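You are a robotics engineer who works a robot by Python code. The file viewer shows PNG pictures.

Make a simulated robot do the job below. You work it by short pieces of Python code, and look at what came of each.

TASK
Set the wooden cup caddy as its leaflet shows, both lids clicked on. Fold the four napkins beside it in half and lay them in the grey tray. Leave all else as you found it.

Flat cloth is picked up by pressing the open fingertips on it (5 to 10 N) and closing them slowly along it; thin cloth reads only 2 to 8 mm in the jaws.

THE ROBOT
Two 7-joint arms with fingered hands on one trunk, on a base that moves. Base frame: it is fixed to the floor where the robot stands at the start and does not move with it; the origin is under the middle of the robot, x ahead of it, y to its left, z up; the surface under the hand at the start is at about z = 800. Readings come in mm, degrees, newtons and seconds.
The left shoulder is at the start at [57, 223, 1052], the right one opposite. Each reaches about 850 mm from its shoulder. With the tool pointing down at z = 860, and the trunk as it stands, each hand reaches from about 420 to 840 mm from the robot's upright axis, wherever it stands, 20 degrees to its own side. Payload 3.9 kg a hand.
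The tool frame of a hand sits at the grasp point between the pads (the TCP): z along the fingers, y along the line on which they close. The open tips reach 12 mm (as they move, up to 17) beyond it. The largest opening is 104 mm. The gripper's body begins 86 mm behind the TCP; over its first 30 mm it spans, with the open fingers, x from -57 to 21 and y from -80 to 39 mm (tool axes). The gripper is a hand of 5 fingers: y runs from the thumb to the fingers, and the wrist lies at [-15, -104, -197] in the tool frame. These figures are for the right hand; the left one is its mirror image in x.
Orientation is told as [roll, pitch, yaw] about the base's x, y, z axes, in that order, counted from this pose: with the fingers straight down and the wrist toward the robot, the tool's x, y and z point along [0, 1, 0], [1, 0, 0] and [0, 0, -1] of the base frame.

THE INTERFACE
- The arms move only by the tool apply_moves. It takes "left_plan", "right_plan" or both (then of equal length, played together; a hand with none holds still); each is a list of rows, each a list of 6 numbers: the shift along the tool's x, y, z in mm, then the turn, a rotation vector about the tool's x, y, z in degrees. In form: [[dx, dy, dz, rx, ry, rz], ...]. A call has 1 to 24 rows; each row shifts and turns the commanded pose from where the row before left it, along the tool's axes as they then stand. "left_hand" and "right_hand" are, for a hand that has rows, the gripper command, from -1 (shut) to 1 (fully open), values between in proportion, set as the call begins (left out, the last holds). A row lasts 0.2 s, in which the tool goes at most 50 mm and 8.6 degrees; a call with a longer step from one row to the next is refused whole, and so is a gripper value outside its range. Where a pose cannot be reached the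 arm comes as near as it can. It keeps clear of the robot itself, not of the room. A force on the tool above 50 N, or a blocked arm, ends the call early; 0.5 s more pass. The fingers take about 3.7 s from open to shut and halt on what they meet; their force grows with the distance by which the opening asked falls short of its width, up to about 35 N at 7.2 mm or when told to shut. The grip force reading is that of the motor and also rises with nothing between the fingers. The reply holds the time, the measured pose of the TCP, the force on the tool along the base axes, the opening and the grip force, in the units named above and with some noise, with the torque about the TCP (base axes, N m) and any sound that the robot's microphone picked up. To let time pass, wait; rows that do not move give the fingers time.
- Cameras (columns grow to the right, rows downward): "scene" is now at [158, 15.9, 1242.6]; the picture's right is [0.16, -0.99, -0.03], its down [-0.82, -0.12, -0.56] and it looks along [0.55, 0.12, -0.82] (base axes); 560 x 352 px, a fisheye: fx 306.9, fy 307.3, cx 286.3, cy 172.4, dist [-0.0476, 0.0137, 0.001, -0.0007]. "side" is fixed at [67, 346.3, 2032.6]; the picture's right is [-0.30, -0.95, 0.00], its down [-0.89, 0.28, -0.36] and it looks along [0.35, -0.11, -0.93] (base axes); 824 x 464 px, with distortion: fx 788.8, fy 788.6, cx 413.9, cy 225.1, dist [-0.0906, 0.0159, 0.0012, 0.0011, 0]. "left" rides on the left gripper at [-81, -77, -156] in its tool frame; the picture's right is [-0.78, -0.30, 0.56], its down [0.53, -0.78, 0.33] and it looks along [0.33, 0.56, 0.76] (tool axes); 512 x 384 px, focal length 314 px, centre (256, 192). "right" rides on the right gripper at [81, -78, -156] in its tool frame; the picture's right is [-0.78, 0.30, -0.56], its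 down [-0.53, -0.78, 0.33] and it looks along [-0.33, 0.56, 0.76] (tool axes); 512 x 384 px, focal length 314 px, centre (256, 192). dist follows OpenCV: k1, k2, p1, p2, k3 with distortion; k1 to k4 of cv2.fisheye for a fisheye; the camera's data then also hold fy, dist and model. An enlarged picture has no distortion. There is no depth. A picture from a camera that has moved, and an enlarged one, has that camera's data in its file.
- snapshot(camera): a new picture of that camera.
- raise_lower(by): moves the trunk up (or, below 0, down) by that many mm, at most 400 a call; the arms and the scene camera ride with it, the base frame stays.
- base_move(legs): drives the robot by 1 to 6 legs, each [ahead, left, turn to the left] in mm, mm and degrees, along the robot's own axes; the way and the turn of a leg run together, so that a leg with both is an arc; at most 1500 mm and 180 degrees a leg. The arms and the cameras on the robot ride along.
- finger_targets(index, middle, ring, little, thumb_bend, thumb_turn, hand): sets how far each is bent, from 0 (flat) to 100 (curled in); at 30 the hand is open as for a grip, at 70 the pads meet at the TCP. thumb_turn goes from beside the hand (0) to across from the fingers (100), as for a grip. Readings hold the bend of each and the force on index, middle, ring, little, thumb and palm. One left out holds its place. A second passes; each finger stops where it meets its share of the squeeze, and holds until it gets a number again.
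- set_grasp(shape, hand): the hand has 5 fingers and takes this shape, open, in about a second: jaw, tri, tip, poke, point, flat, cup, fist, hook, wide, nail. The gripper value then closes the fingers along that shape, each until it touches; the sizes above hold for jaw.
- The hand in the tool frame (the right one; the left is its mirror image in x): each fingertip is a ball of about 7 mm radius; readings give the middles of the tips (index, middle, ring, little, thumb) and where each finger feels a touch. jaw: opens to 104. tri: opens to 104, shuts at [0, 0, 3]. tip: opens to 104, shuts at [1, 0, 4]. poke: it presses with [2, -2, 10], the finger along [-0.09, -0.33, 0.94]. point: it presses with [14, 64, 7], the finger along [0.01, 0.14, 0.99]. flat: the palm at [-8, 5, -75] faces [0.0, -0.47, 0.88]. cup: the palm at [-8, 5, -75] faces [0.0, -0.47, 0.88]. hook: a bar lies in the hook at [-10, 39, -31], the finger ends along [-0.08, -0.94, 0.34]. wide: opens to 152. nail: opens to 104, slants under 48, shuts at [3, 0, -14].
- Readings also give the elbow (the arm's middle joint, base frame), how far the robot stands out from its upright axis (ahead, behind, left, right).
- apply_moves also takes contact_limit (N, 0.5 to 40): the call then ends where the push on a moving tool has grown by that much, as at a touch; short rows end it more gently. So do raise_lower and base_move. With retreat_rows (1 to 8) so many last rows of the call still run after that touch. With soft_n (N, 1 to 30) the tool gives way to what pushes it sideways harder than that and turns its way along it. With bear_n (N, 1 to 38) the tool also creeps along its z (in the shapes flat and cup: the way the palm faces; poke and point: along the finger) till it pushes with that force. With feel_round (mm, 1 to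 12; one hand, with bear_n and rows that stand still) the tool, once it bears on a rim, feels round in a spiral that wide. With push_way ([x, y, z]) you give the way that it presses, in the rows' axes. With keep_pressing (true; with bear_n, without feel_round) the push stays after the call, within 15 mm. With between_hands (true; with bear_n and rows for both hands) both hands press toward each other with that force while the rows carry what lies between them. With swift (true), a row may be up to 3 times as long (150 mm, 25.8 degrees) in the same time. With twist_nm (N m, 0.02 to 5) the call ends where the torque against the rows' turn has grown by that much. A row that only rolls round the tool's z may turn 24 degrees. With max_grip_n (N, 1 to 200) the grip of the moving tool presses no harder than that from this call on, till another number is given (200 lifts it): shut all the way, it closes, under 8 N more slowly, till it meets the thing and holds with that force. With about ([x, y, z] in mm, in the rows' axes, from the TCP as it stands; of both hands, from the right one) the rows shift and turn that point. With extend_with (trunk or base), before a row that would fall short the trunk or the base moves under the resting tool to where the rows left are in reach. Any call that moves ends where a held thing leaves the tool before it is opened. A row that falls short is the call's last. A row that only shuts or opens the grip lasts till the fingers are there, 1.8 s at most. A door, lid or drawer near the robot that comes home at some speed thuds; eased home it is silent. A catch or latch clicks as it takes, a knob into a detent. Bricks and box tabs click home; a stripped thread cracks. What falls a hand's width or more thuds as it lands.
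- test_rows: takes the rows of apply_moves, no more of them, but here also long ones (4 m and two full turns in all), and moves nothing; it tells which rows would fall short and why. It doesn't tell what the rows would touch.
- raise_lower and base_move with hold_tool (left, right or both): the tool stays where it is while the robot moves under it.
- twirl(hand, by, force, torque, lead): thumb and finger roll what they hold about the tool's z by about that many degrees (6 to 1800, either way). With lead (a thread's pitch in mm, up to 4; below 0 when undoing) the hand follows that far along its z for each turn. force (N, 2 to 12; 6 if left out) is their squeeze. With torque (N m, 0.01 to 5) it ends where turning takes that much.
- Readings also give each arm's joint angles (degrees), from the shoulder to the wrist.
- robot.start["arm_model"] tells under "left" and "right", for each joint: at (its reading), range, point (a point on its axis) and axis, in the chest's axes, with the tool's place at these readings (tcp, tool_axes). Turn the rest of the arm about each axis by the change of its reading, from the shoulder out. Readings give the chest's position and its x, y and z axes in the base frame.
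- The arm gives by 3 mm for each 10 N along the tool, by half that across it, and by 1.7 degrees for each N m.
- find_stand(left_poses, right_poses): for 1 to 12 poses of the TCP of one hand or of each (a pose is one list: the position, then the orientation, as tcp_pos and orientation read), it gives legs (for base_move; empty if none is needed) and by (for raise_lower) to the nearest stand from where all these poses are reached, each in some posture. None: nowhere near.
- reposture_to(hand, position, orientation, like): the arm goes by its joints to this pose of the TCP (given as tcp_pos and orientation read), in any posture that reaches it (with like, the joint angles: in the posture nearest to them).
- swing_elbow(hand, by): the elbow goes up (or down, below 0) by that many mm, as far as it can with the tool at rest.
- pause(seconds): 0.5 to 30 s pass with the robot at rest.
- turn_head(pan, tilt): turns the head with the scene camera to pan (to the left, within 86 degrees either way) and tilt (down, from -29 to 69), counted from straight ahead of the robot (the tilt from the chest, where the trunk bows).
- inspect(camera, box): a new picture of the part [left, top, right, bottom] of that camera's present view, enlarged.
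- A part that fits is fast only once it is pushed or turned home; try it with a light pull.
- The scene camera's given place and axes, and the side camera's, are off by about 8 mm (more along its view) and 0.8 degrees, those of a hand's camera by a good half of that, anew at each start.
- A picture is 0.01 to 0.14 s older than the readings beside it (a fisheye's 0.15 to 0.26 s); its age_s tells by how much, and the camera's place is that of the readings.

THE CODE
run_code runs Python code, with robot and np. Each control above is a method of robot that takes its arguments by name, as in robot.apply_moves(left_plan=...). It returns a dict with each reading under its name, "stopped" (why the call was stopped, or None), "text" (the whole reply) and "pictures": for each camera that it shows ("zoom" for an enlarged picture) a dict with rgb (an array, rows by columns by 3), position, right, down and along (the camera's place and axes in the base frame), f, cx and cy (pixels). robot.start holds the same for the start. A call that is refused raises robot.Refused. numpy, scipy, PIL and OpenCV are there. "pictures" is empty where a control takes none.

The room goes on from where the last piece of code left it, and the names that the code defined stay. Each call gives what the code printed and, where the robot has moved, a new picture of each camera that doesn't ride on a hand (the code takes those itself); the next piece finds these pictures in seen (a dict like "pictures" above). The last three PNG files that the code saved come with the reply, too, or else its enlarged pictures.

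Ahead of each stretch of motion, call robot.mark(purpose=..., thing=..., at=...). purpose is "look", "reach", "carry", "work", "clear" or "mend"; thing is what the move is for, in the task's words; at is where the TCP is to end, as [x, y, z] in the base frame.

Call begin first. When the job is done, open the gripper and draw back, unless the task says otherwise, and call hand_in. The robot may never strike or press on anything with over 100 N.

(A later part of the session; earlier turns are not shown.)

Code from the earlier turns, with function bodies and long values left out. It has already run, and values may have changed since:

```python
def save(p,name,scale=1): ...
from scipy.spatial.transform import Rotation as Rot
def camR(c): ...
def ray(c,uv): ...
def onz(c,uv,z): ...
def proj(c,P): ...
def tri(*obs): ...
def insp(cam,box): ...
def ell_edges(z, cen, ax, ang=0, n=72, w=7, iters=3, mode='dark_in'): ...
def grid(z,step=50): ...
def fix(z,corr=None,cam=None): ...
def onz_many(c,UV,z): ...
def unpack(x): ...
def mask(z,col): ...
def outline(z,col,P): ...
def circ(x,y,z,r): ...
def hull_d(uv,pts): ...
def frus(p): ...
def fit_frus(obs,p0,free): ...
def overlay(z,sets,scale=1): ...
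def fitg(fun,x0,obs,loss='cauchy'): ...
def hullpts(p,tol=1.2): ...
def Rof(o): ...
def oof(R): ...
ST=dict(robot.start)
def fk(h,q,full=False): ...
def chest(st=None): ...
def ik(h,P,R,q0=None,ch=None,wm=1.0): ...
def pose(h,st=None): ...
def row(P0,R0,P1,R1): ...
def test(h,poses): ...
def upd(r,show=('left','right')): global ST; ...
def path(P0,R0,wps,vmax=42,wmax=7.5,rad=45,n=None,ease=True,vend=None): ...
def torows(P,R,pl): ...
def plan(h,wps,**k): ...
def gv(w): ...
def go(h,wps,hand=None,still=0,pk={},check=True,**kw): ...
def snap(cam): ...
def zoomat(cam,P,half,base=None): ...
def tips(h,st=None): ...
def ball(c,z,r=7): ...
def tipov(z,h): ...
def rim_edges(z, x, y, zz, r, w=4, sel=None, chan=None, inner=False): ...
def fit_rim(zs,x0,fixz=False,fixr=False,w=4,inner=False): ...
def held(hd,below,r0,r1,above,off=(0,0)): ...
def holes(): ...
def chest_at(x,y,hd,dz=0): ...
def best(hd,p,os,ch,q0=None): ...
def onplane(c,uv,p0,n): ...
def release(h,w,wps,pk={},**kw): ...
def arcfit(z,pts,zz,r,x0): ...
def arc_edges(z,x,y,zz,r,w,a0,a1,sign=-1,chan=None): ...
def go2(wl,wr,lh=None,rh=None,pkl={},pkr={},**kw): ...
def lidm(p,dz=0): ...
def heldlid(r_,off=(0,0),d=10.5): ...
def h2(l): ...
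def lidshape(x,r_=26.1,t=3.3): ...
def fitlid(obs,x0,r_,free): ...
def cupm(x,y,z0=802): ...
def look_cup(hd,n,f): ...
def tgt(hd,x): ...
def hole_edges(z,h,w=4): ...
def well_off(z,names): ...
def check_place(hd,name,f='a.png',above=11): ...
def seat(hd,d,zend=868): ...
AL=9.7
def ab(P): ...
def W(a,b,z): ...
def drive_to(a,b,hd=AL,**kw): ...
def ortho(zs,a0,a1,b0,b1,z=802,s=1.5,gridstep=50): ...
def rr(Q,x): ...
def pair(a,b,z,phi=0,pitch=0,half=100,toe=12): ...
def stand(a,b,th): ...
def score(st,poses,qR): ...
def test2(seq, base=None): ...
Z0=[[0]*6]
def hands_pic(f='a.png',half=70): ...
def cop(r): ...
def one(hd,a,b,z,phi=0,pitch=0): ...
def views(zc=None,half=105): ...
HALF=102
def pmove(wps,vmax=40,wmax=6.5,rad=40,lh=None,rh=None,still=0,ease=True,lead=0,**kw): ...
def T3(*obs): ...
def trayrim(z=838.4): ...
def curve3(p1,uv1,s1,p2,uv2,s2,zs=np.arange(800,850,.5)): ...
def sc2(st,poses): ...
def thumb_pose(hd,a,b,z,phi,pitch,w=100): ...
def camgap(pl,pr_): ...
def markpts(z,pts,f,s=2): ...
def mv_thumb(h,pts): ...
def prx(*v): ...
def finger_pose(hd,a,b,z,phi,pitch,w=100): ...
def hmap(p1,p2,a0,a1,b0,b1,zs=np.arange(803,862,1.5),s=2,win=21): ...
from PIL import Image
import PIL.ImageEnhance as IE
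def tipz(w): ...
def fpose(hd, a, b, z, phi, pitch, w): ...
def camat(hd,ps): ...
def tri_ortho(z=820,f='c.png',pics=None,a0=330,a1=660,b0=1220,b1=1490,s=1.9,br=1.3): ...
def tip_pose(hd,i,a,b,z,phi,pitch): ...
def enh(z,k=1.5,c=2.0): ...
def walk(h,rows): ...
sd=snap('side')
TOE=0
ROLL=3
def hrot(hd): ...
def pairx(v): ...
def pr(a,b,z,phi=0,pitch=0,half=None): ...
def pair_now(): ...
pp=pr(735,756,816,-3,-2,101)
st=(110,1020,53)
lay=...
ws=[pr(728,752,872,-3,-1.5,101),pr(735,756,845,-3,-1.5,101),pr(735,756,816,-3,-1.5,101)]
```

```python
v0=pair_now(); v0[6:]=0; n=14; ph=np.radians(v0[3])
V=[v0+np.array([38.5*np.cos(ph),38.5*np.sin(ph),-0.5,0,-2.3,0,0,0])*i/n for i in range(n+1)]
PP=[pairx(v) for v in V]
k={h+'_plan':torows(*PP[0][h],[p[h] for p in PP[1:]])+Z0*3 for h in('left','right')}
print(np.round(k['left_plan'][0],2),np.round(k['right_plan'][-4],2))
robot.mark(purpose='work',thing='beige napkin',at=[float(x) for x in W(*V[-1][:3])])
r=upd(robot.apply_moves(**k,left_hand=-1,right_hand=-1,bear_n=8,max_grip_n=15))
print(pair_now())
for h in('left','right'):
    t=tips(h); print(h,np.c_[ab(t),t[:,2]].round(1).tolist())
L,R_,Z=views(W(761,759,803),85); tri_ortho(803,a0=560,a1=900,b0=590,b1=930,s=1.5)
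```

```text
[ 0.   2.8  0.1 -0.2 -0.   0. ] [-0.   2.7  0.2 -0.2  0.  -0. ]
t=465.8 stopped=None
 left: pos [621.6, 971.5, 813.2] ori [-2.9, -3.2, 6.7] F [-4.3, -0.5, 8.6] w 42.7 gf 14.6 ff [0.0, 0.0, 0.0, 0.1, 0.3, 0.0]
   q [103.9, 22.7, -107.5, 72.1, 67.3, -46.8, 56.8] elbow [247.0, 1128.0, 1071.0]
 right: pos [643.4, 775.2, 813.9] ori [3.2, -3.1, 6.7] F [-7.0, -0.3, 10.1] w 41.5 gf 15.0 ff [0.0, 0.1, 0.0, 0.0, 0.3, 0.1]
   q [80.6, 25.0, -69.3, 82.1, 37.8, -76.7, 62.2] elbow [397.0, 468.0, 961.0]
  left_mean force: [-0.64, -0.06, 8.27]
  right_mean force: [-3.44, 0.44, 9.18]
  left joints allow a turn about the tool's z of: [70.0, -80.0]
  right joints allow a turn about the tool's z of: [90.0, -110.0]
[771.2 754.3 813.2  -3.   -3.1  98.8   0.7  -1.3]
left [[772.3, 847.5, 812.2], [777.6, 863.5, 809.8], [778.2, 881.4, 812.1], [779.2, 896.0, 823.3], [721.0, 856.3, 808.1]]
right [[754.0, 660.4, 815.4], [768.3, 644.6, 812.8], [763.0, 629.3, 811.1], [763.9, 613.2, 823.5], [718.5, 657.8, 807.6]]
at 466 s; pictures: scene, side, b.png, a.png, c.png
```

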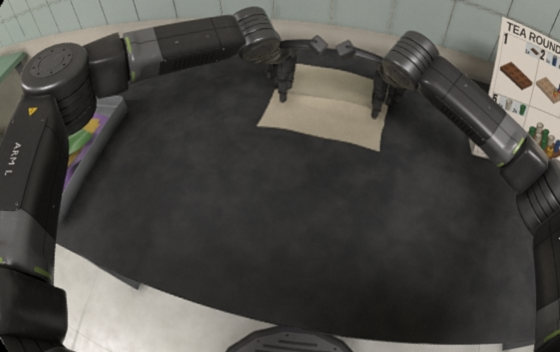

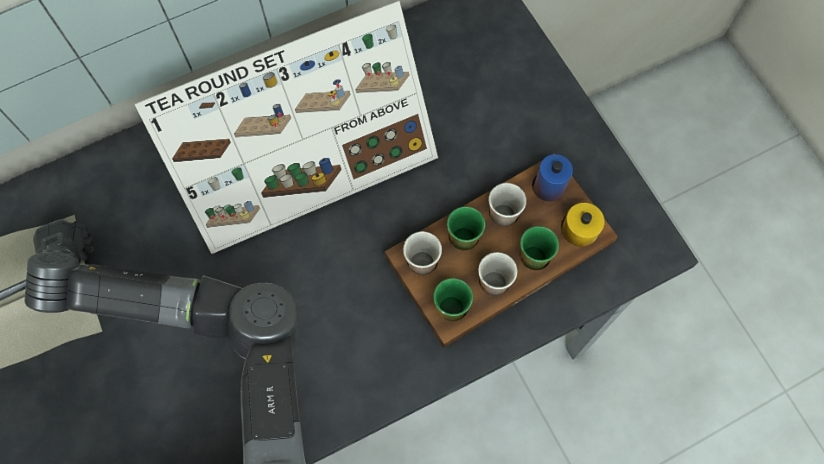

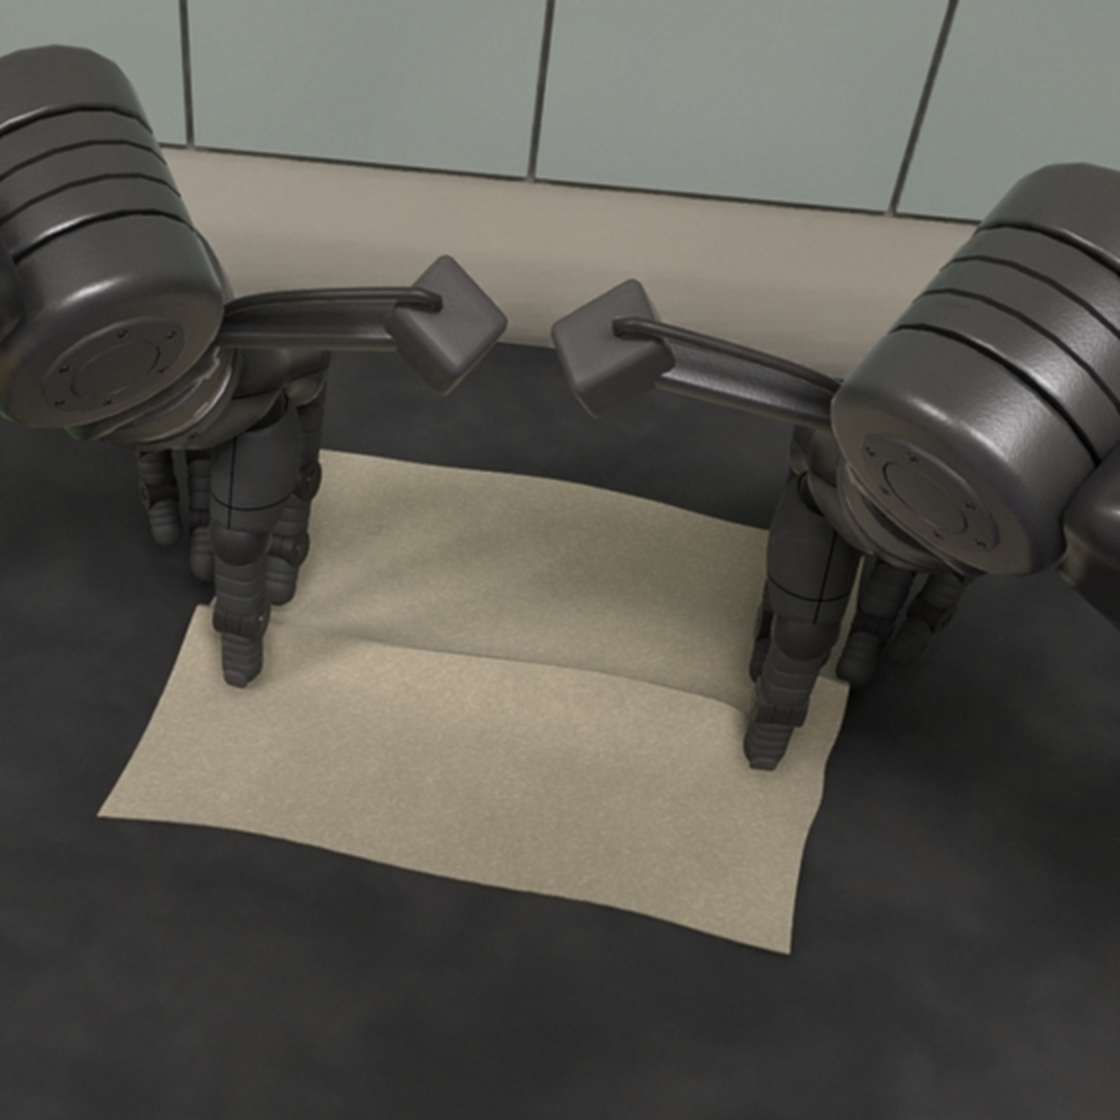

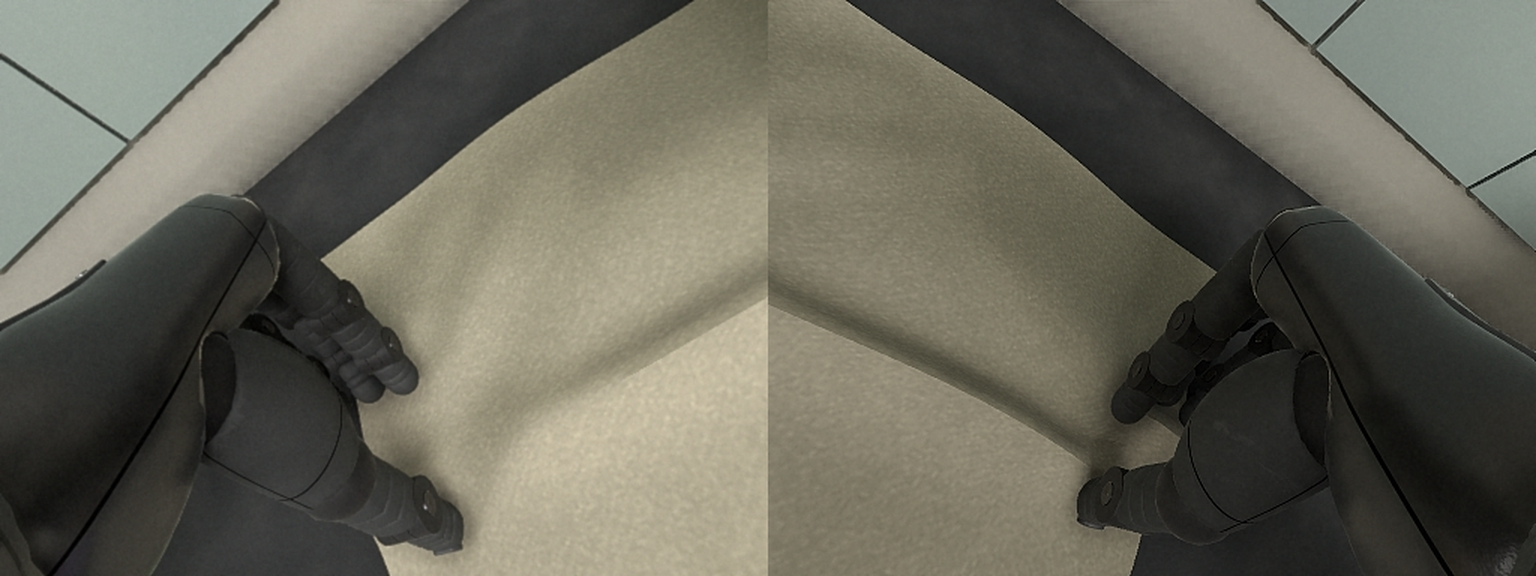

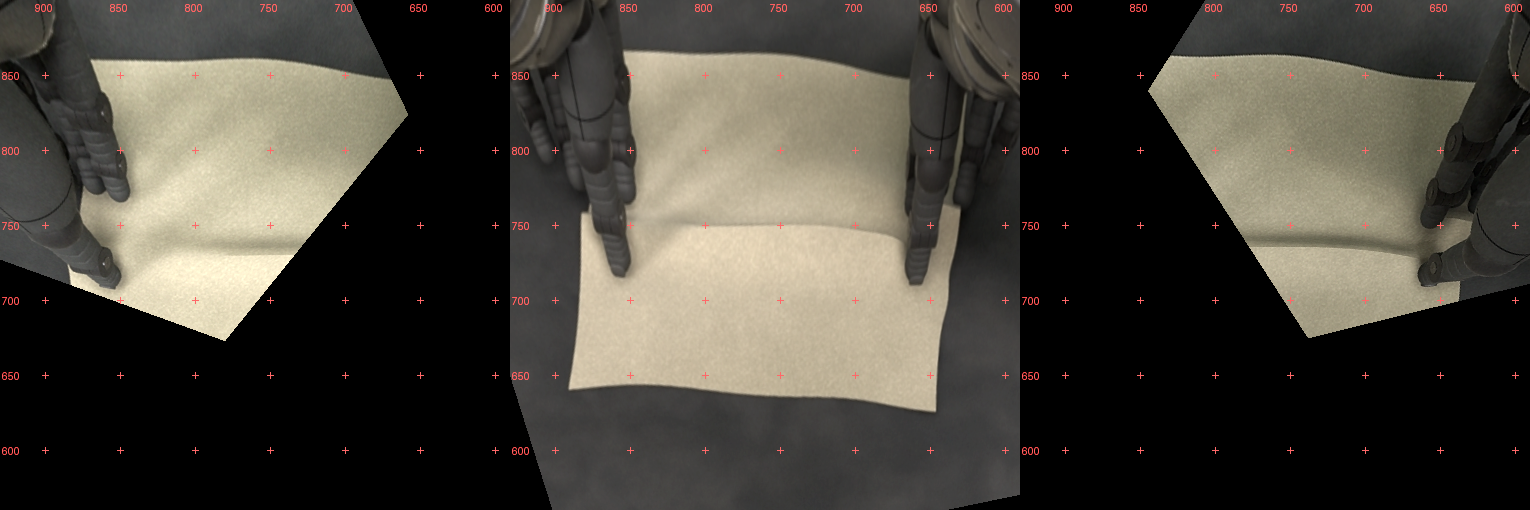

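```python
robot.mark(purpose='work',thing='beige napkin',at=[float(x) for x in W(771,754,813)])
r=upd(robot.apply_moves(left_plan=Z0*10,right_plan=Z0*10,left_hand=-1,right_hand=-1,bear_n=4,max_grip_n=22))
print(pair_now())
for h in('left','right'):
    t=tips(h); print(h,np.c_[ab(t),t[:,2]].round(1).tolist())
L,R_,Z=views(W(761,759,803),85); tri_ortho(803,a0=560,a1=900,b0=590,b1=930,s=1.5)
```

```text
t=467.3 stopped=stopped in row 1 (left hand): the held thing left the tool; the commanded pose is now the measured one
 left: pos [622.2, 970.0, 815.2] ori [-3.0, -2.3, 6.6] F [-0.7, -0.9, 3.2] w 0.0 gf 22.0 ff [0.0, 0.1, 0.0, 0.0, 0.1, 0.0]
   q [104.3, 22.7, -107.1, 72.0, 68.6, -47.6, 55.8] elbow [248.0, 1128.0, 1073.0]
 right: pos [646.5, 774.8, 814.8] ori [3.3, -3.3, 6.7] F [-1.0, 0.1, 3.6] w 1.4 gf 21.9 ff [0.0, 0.0, 0.1, 0.0, 0.0, 0.0]
   q [80.7, 25.1, -69.1, 82.3, 37.7, -76.8, 62.2] elbow [397.0, 468.0, 962.0]
  left joints allow a turn about the tool's z of: [70.0, -80.0]
  right joints allow a turn about the tool's z of: [90.0, -100.0]
  stopped in row 1 (left hand): the held thing left the tool; the commanded pose is now the measured one
[771.5 753.1 815.2  -3.1  -2.8  98.4  -0.4   1.5]
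left [[763.7, 848.4, 817.7], [771.0, 862.1, 814.8], [778.5, 879.8, 814.0], [779.8, 894.4, 825.2], [751.6, 852.0, 809.6]]
right [[756.5, 660.1, 816.5], [761.2, 645.1, 812.6], [766.0, 628.4, 811.9], [766.8, 612.3, 824.4], [747.2, 657.4, 812.1]]
at 468 s; pictures: scene, side, b.png, a.png, c.png
```

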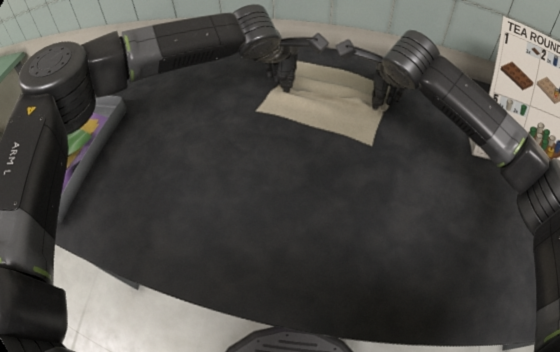

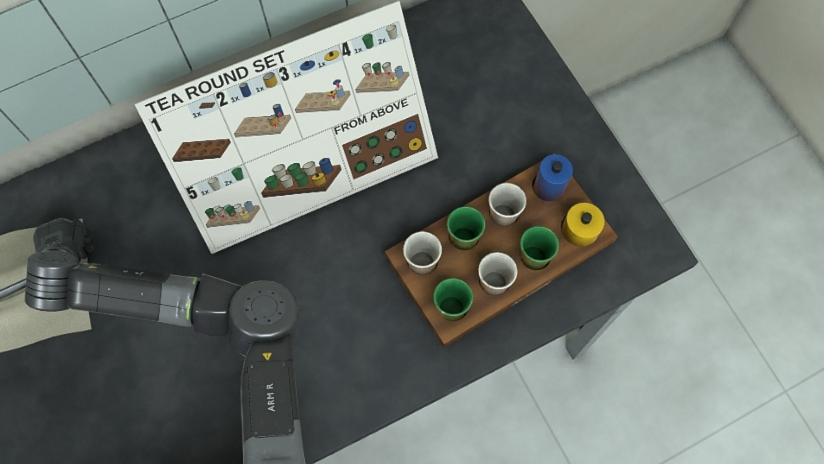

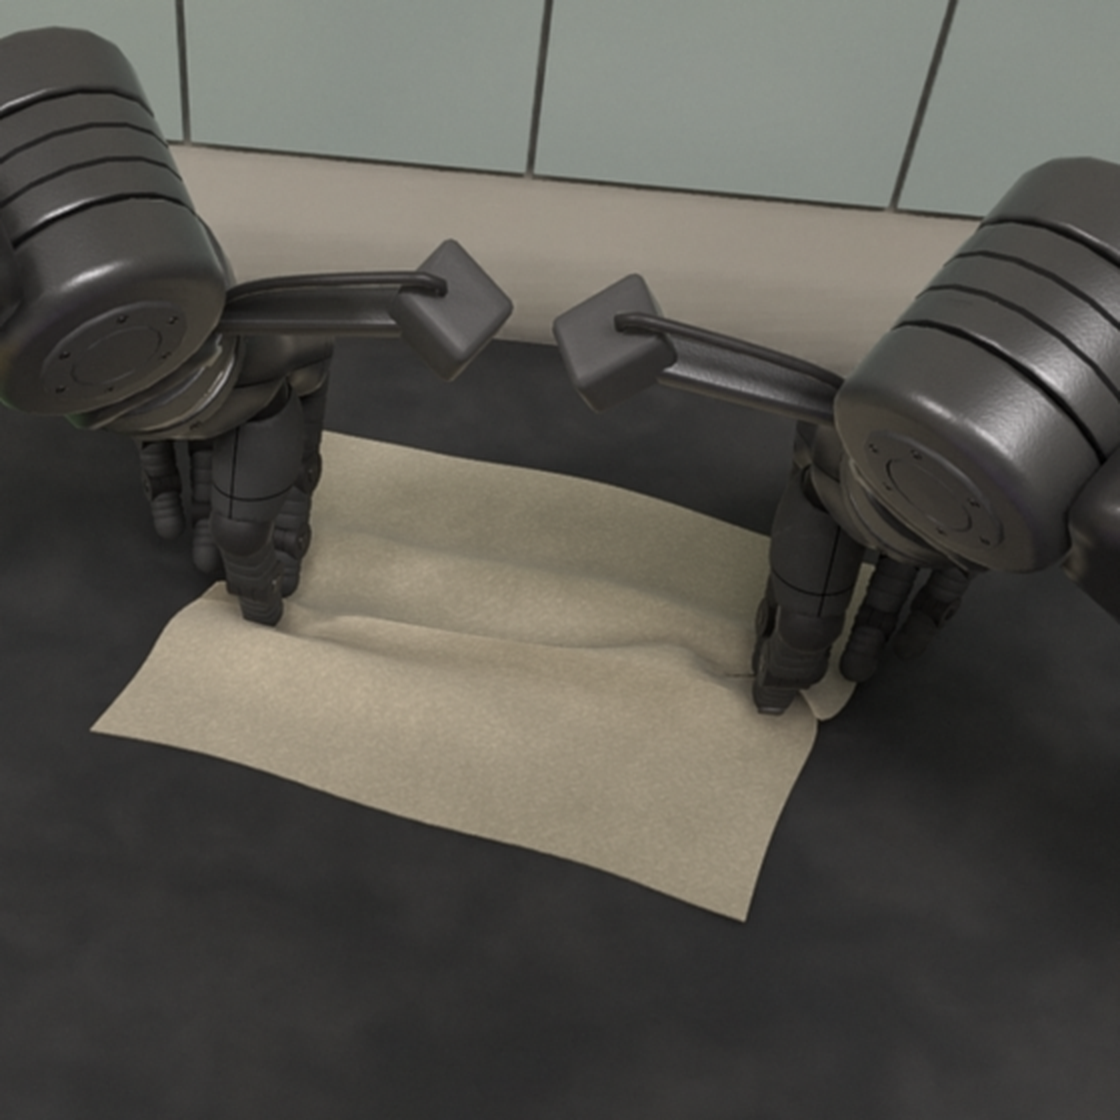

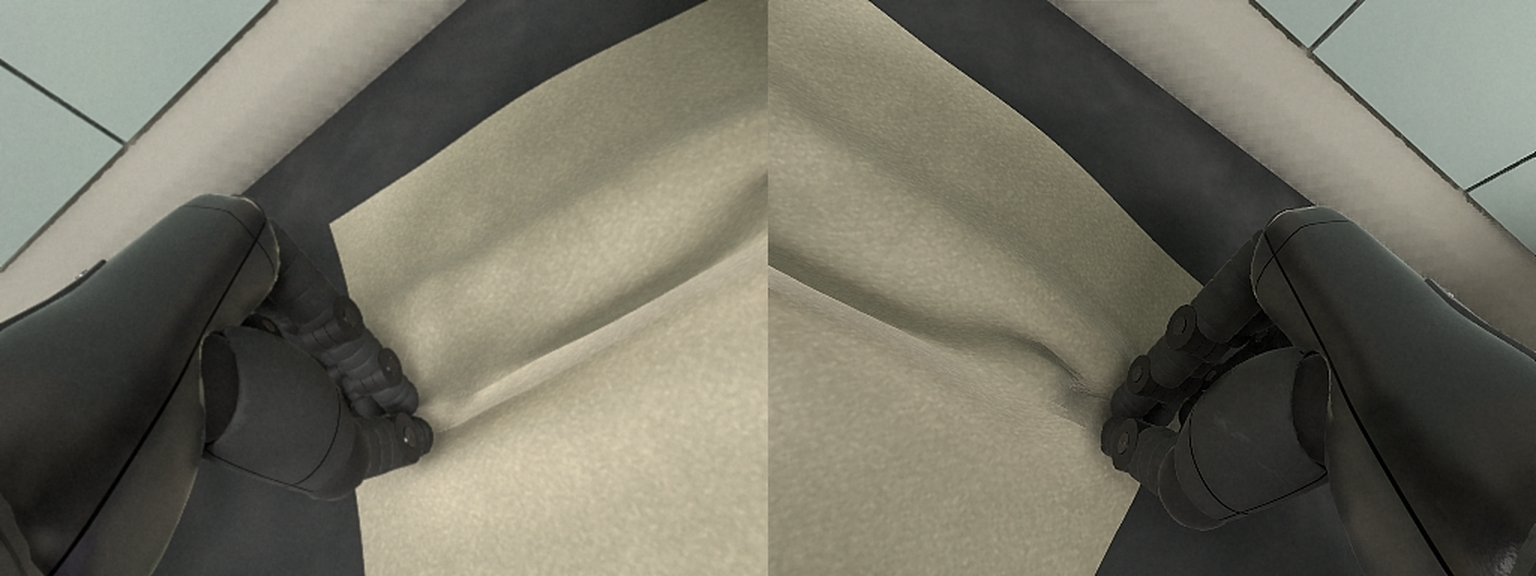

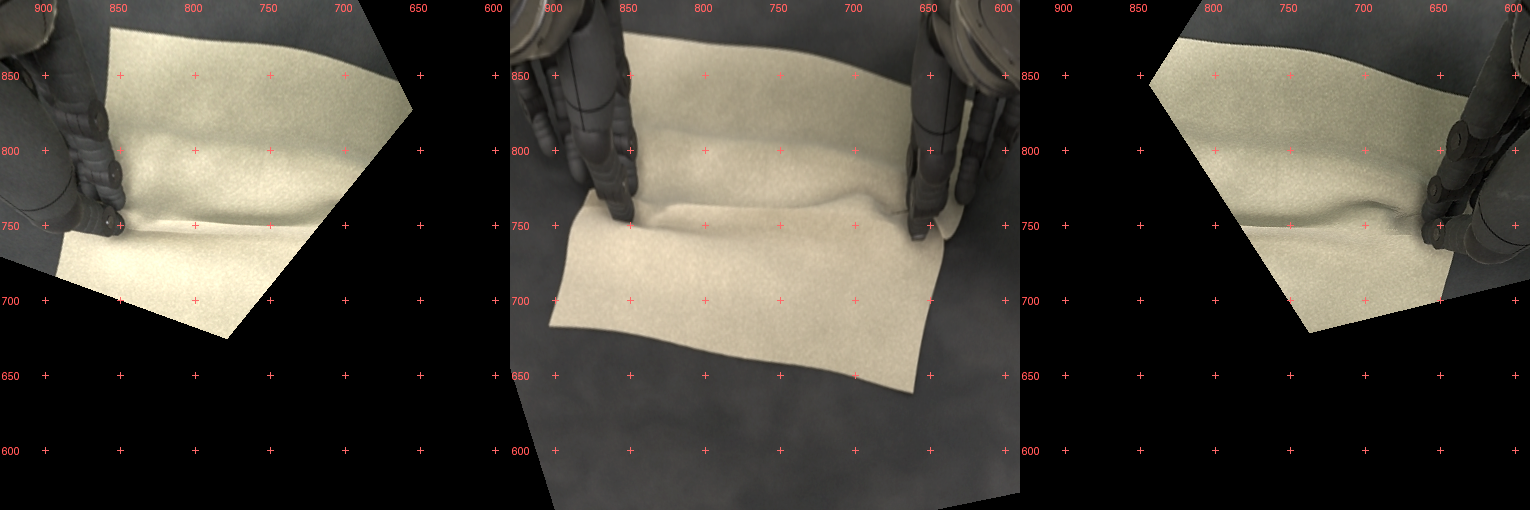

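```python
zl=insp('left',[210,215,350,320]); zr=insp('right',[165,215,305,320])
IE.Brightness(Image.fromarray(np.hstack([zl['rgb'],zr['rgb']])).resize((1600,600),Image.LANCZOS)).enhance(1.6).save('a.png')
s=snap('scene'); A=zoomat('scene',W(760,855,812),18,s); B=zoomat('scene',W(755,650,812),18,s)
IE.Brightness(Image.fromarray(np.hstack([A['rgb'],B['rgb']])).resize((1600,800),Image.LANCZOS)).enhance(1.5).save('b.png')
print(ST['left_fingertips'],ST['right_fingertips'],ST['left_bend'],ST['right_bend'])
```

```text
[[-3.8, -12.8, -2.8], [10.5, -6.3, -0.4], [28.6, 0.2, -0.3], [42.6, 1.1, -12.2], [-0.4, -25.3, 4.6]] [[4.8, -11.4, -2.1], [-10.1, -6.2, 1.3], [-26.6, -0.6, 1.3], [-41.9, 1.8, -11.9], [1.4, -20.8, 1.6]] [75.0, 74.0, 72.0, 72.0, 67.0, 100.0] [74.0, 74.0, 72.0, 72.0, 58.0, 100.0]
at 468 s; pictures: a.png, b.png
```

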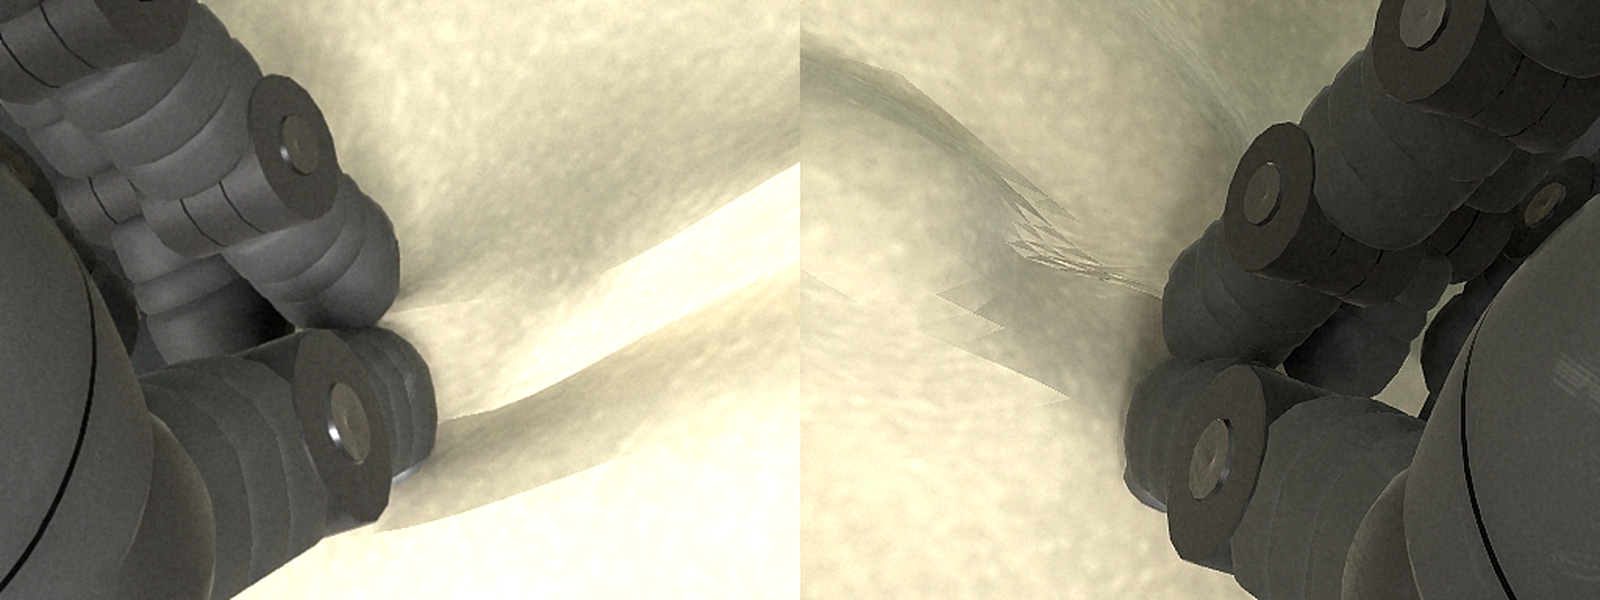

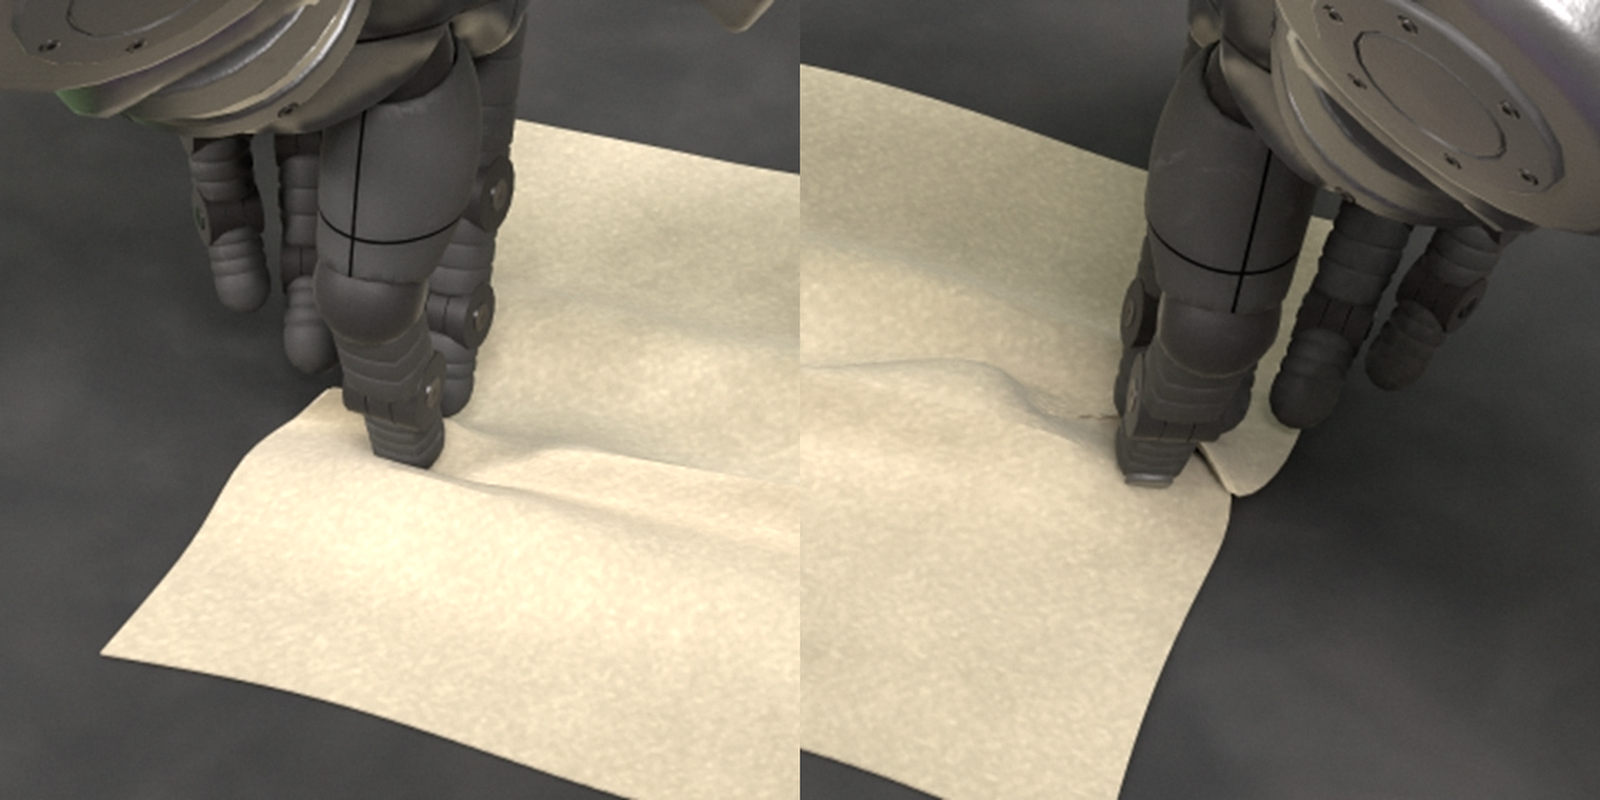

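```python
ROLL=4
robot.mark(purpose='mend',thing='beige napkin',at=[float(x) for x in W(757,751,812)])
v=pair_now(); print(v)
r=pmove([(v[0],v[1],838,-3.5,-1,98,0,0),(757,751,838,-7.5,-0.8,97,0,0),(757,751,816,-7.5,-0.8,97,0,0)],vmax=7.5,rad=8,lh=gv(60),rh=gv(60))
r=upd(robot.apply_moves(left_plan=Z0*5,right_plan=Z0*5,bear_n=6))
for h in('left','right'):
    t=tips(h); print(h,np.c_[ab(t),t[:,2]].round(1).tolist())
L,R_,Z=views(W(761,759,803),85); tri_ortho(803,a0=570,a1=920,b0=580,b1=930,s=1.45)
```

```text
[771.5 753.1 815.2  -3.   -2.8  98.4  -0.4   1.5]
t=470.5 stopped=None
 left: pos [616.2, 965.9, 813.6] ori [-4.2, -1.4, 2.4] F [0.5, 0.0, -0.2] w 59.5 gf 0.0 ff [0.1, 0.0, 0.0, 0.0, 0.0, 0.1]
   q [103.2, 24.1, -104.9, 72.7, 71.7, -46.5, 49.3] elbow [243.0, 1135.0, 1068.0]
 right: pos [622.8, 770.7, 814.2] ori [3.8, -1.0, 2.1] F [0.2, 0.5, 1.1] w 61.4 gf 0.1 ff [0.0, 0.0, 0.0, 0.0, 0.0, 0.0]
   q [79.5, 25.7, -68.1, 87.1, 37.2, -83.2, 68.0] elbow [395.0, 464.0, 957.0]
  left joints allow a turn about the tool's z of: [70.0, -90.0]
  right joints allow a turn about the tool's z of: [90.0, -120.0]
pair [757.5 751.4 813.6  -7.4  -1.2  97.7   0.6  -1.1]
t=472.1 stopped=None
 left: pos [616.2, 965.5, 812.5] ori [-4.2, -1.2, 2.3] F [0.1, 0.4, 6.3] w 59.5 gf 0.0 ff [0.0, 0.0, 0.1, 0.1, 0.0, 0.0]
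   q [102.8, 23.8, -104.7, 71.9, 72.1, -46.6, 48.6] elbow [244.0, 1133.0, 1066.0]
 right: pos [623.2, 771.5, 812.6] ori [3.8, -1.4, 2.2] F [0.7, 0.1, 5.8] w 58.8 gf 0.0 ff [0.1, 0.0, 0.0, 0.0, 0.0, 0.0]
   q [79.3, 25.5, -68.2, 86.7, 36.7, -82.7, 68.0] elbow [395.0, 465.0, 955.0]
  left_mean force: [0.32, 0.29, 5.06]
  right_mean force: [0.44, 0.72, 4.4]
  left joints allow a turn about the tool's z of: [70.0, -90.0]
  right joints allow a turn about the tool's z of: [90.0, -120.0]
left [[805.5, 837.2, 810.2], [807.8, 853.5, 808.6], [811.8, 869.5, 811.4], [813.8, 885.6, 822.3], [731.9, 853.4, 808.5]]
right [[782.2, 657.4, 809.8], [779.9, 640.2, 809.6], [777.1, 623.0, 812.2], [778.0, 607.5, 823.2], [705.8, 661.1, 809.9]]
at 472 s; pictures: scene, side, b.png, a.png, c.png
```

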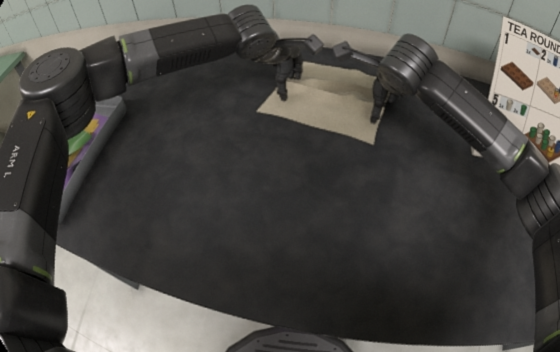

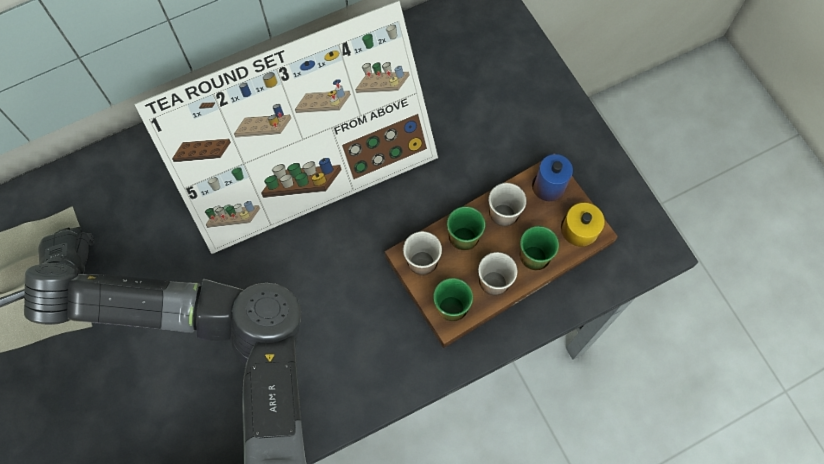

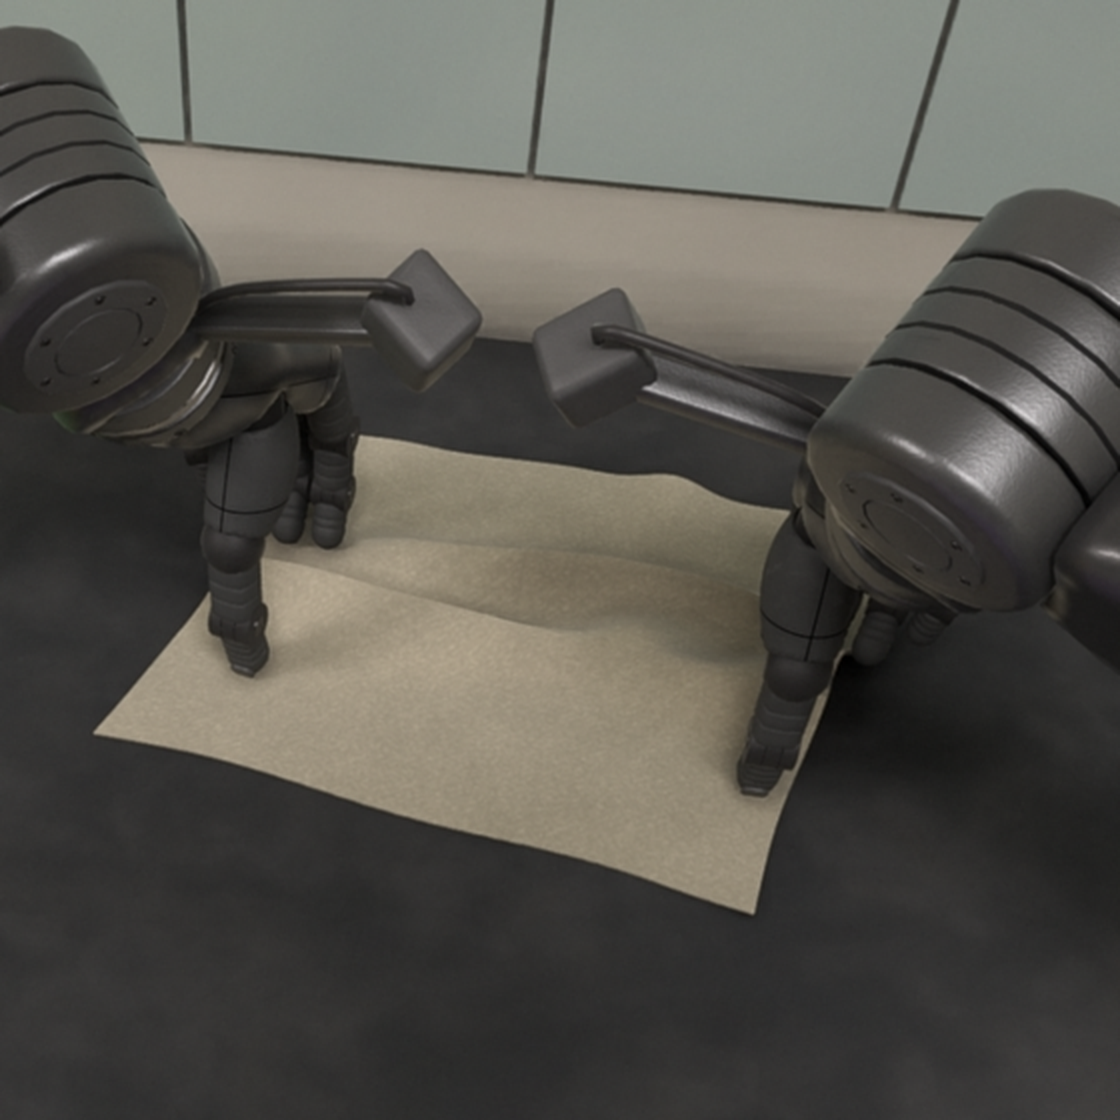

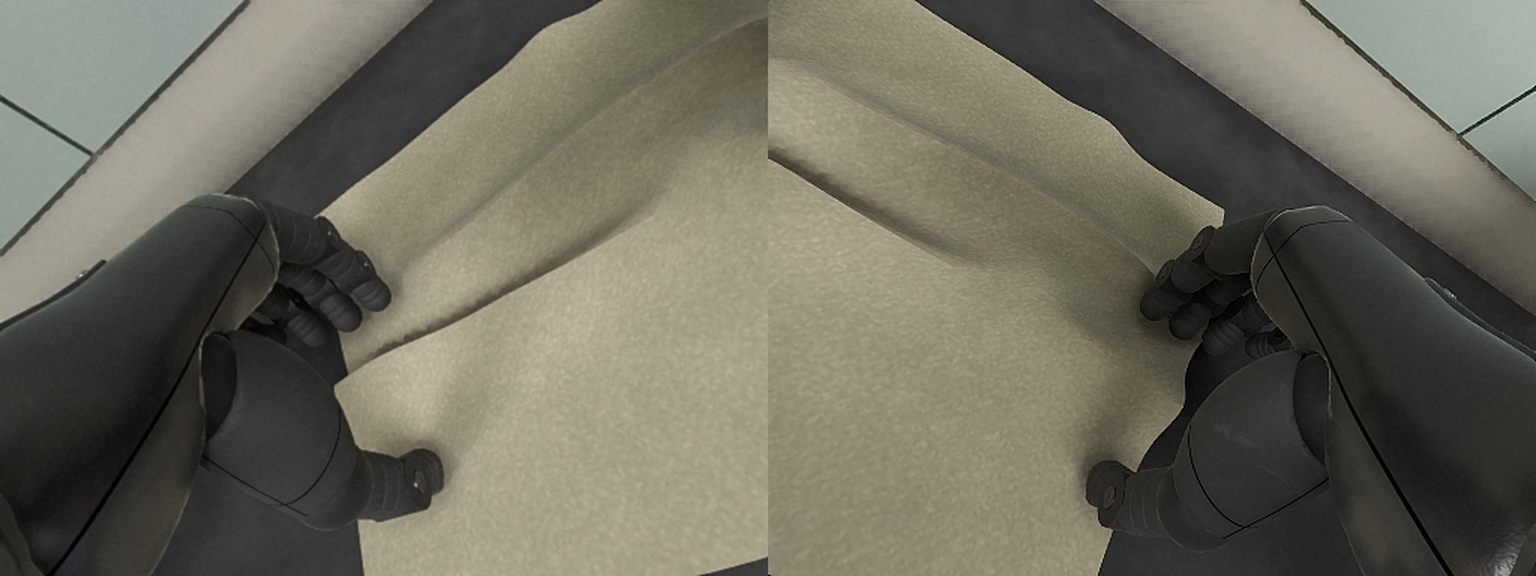

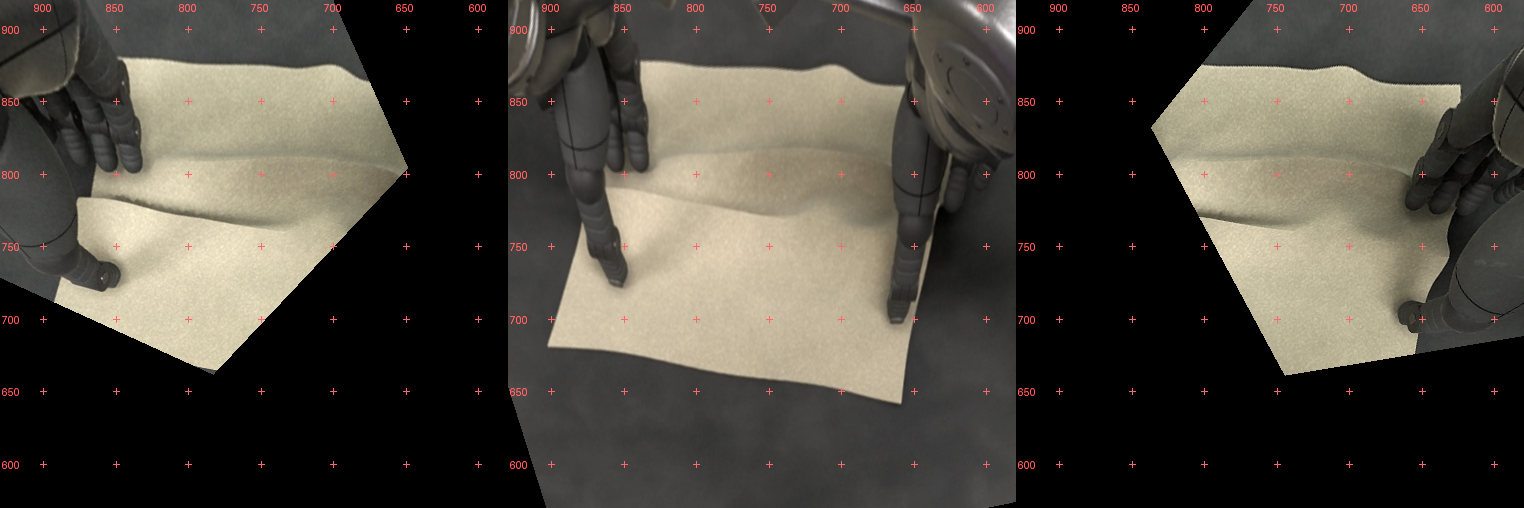

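```python
robot.mark(purpose='mend',thing='beige napkin',at=[float(x) for x in W(757,751,812)])
r=upd(robot.apply_moves(left_plan=Z0*6,right_plan=Z0*6,left_hand=1,right_hand=1,bear_n=5,max_grip_n=35))
for h in('left','right'):
    t=tips(h); print(h,np.c_[ab(t),t[:,2]].round(1).tolist(),ST[h+'_fingertips'])
L,R_,Z=views(W(761,759,803),85); tri_ortho(803,a0=570,a1=920,b0=580,b1=930,s=1.45)
```

```text
t=474.8 stopped=None
 left: pos [616.1, 965.0, 810.6] ori [-4.2, -1.6, 2.4] F [-0.4, -0.4, 5.7] w 102.0 gf 0.2 ff [0.0, 0.1, 0.0, 0.1, 0.2, 0.0]
   q [102.6, 24.0, -104.8, 72.4, 71.2, -46.2, 49.4] elbow [244.0, 1134.0, 1065.0]
 right: pos [623.9, 771.3, 811.7] ori [4.0, -1.5, 2.3] F [2.1, 0.7, 5.9] w 91.7 gf 0.2 ff [0.0, 0.1, 0.0, 0.1, 0.0, 0.0]
   q [79.1, 25.6, -68.1, 86.7, 36.6, -82.5, 67.9] elbow [394.0, 464.0, 954.0]
  left_mean force: [-0.61, -0.23, 4.71]
  right_mean force: [1.64, 0.79, 6.0]
  left joints allow a turn about the tool's z of: [70.0, -90.0]
  right joints allow a turn about the tool's z of: [90.0, -120.0]
left [[828.0, 834.0, 809.6], [832.0, 850.2, 808.2], [832.9, 867.2, 808.9], [830.6, 884.8, 826.8], [709.7, 855.1, 808.4]] [[-5.7, 59.3, 3.1], [10.9, 61.2, 3.3], [27.8, 59.9, 1.3], [43.6, 55.9, -17.9], [0.0, -60.7, 0.5]]
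right [[804.5, 653.4, 811.6], [800.7, 638.0, 808.2], [801.5, 619.9, 811.4], [796.1, 604.2, 828.6], [691.0, 663.1, 808.2]] [[5.8, 59.3, 2.1], [-10.2, 57.4, 4.3], [-27.7, 60.6, 0.0], [-42.8, 57.7, -18.4], [0.8, -54.6, 2.1]]
at 476 s; pictures: scene, side, b.png, a.png, c.png
```

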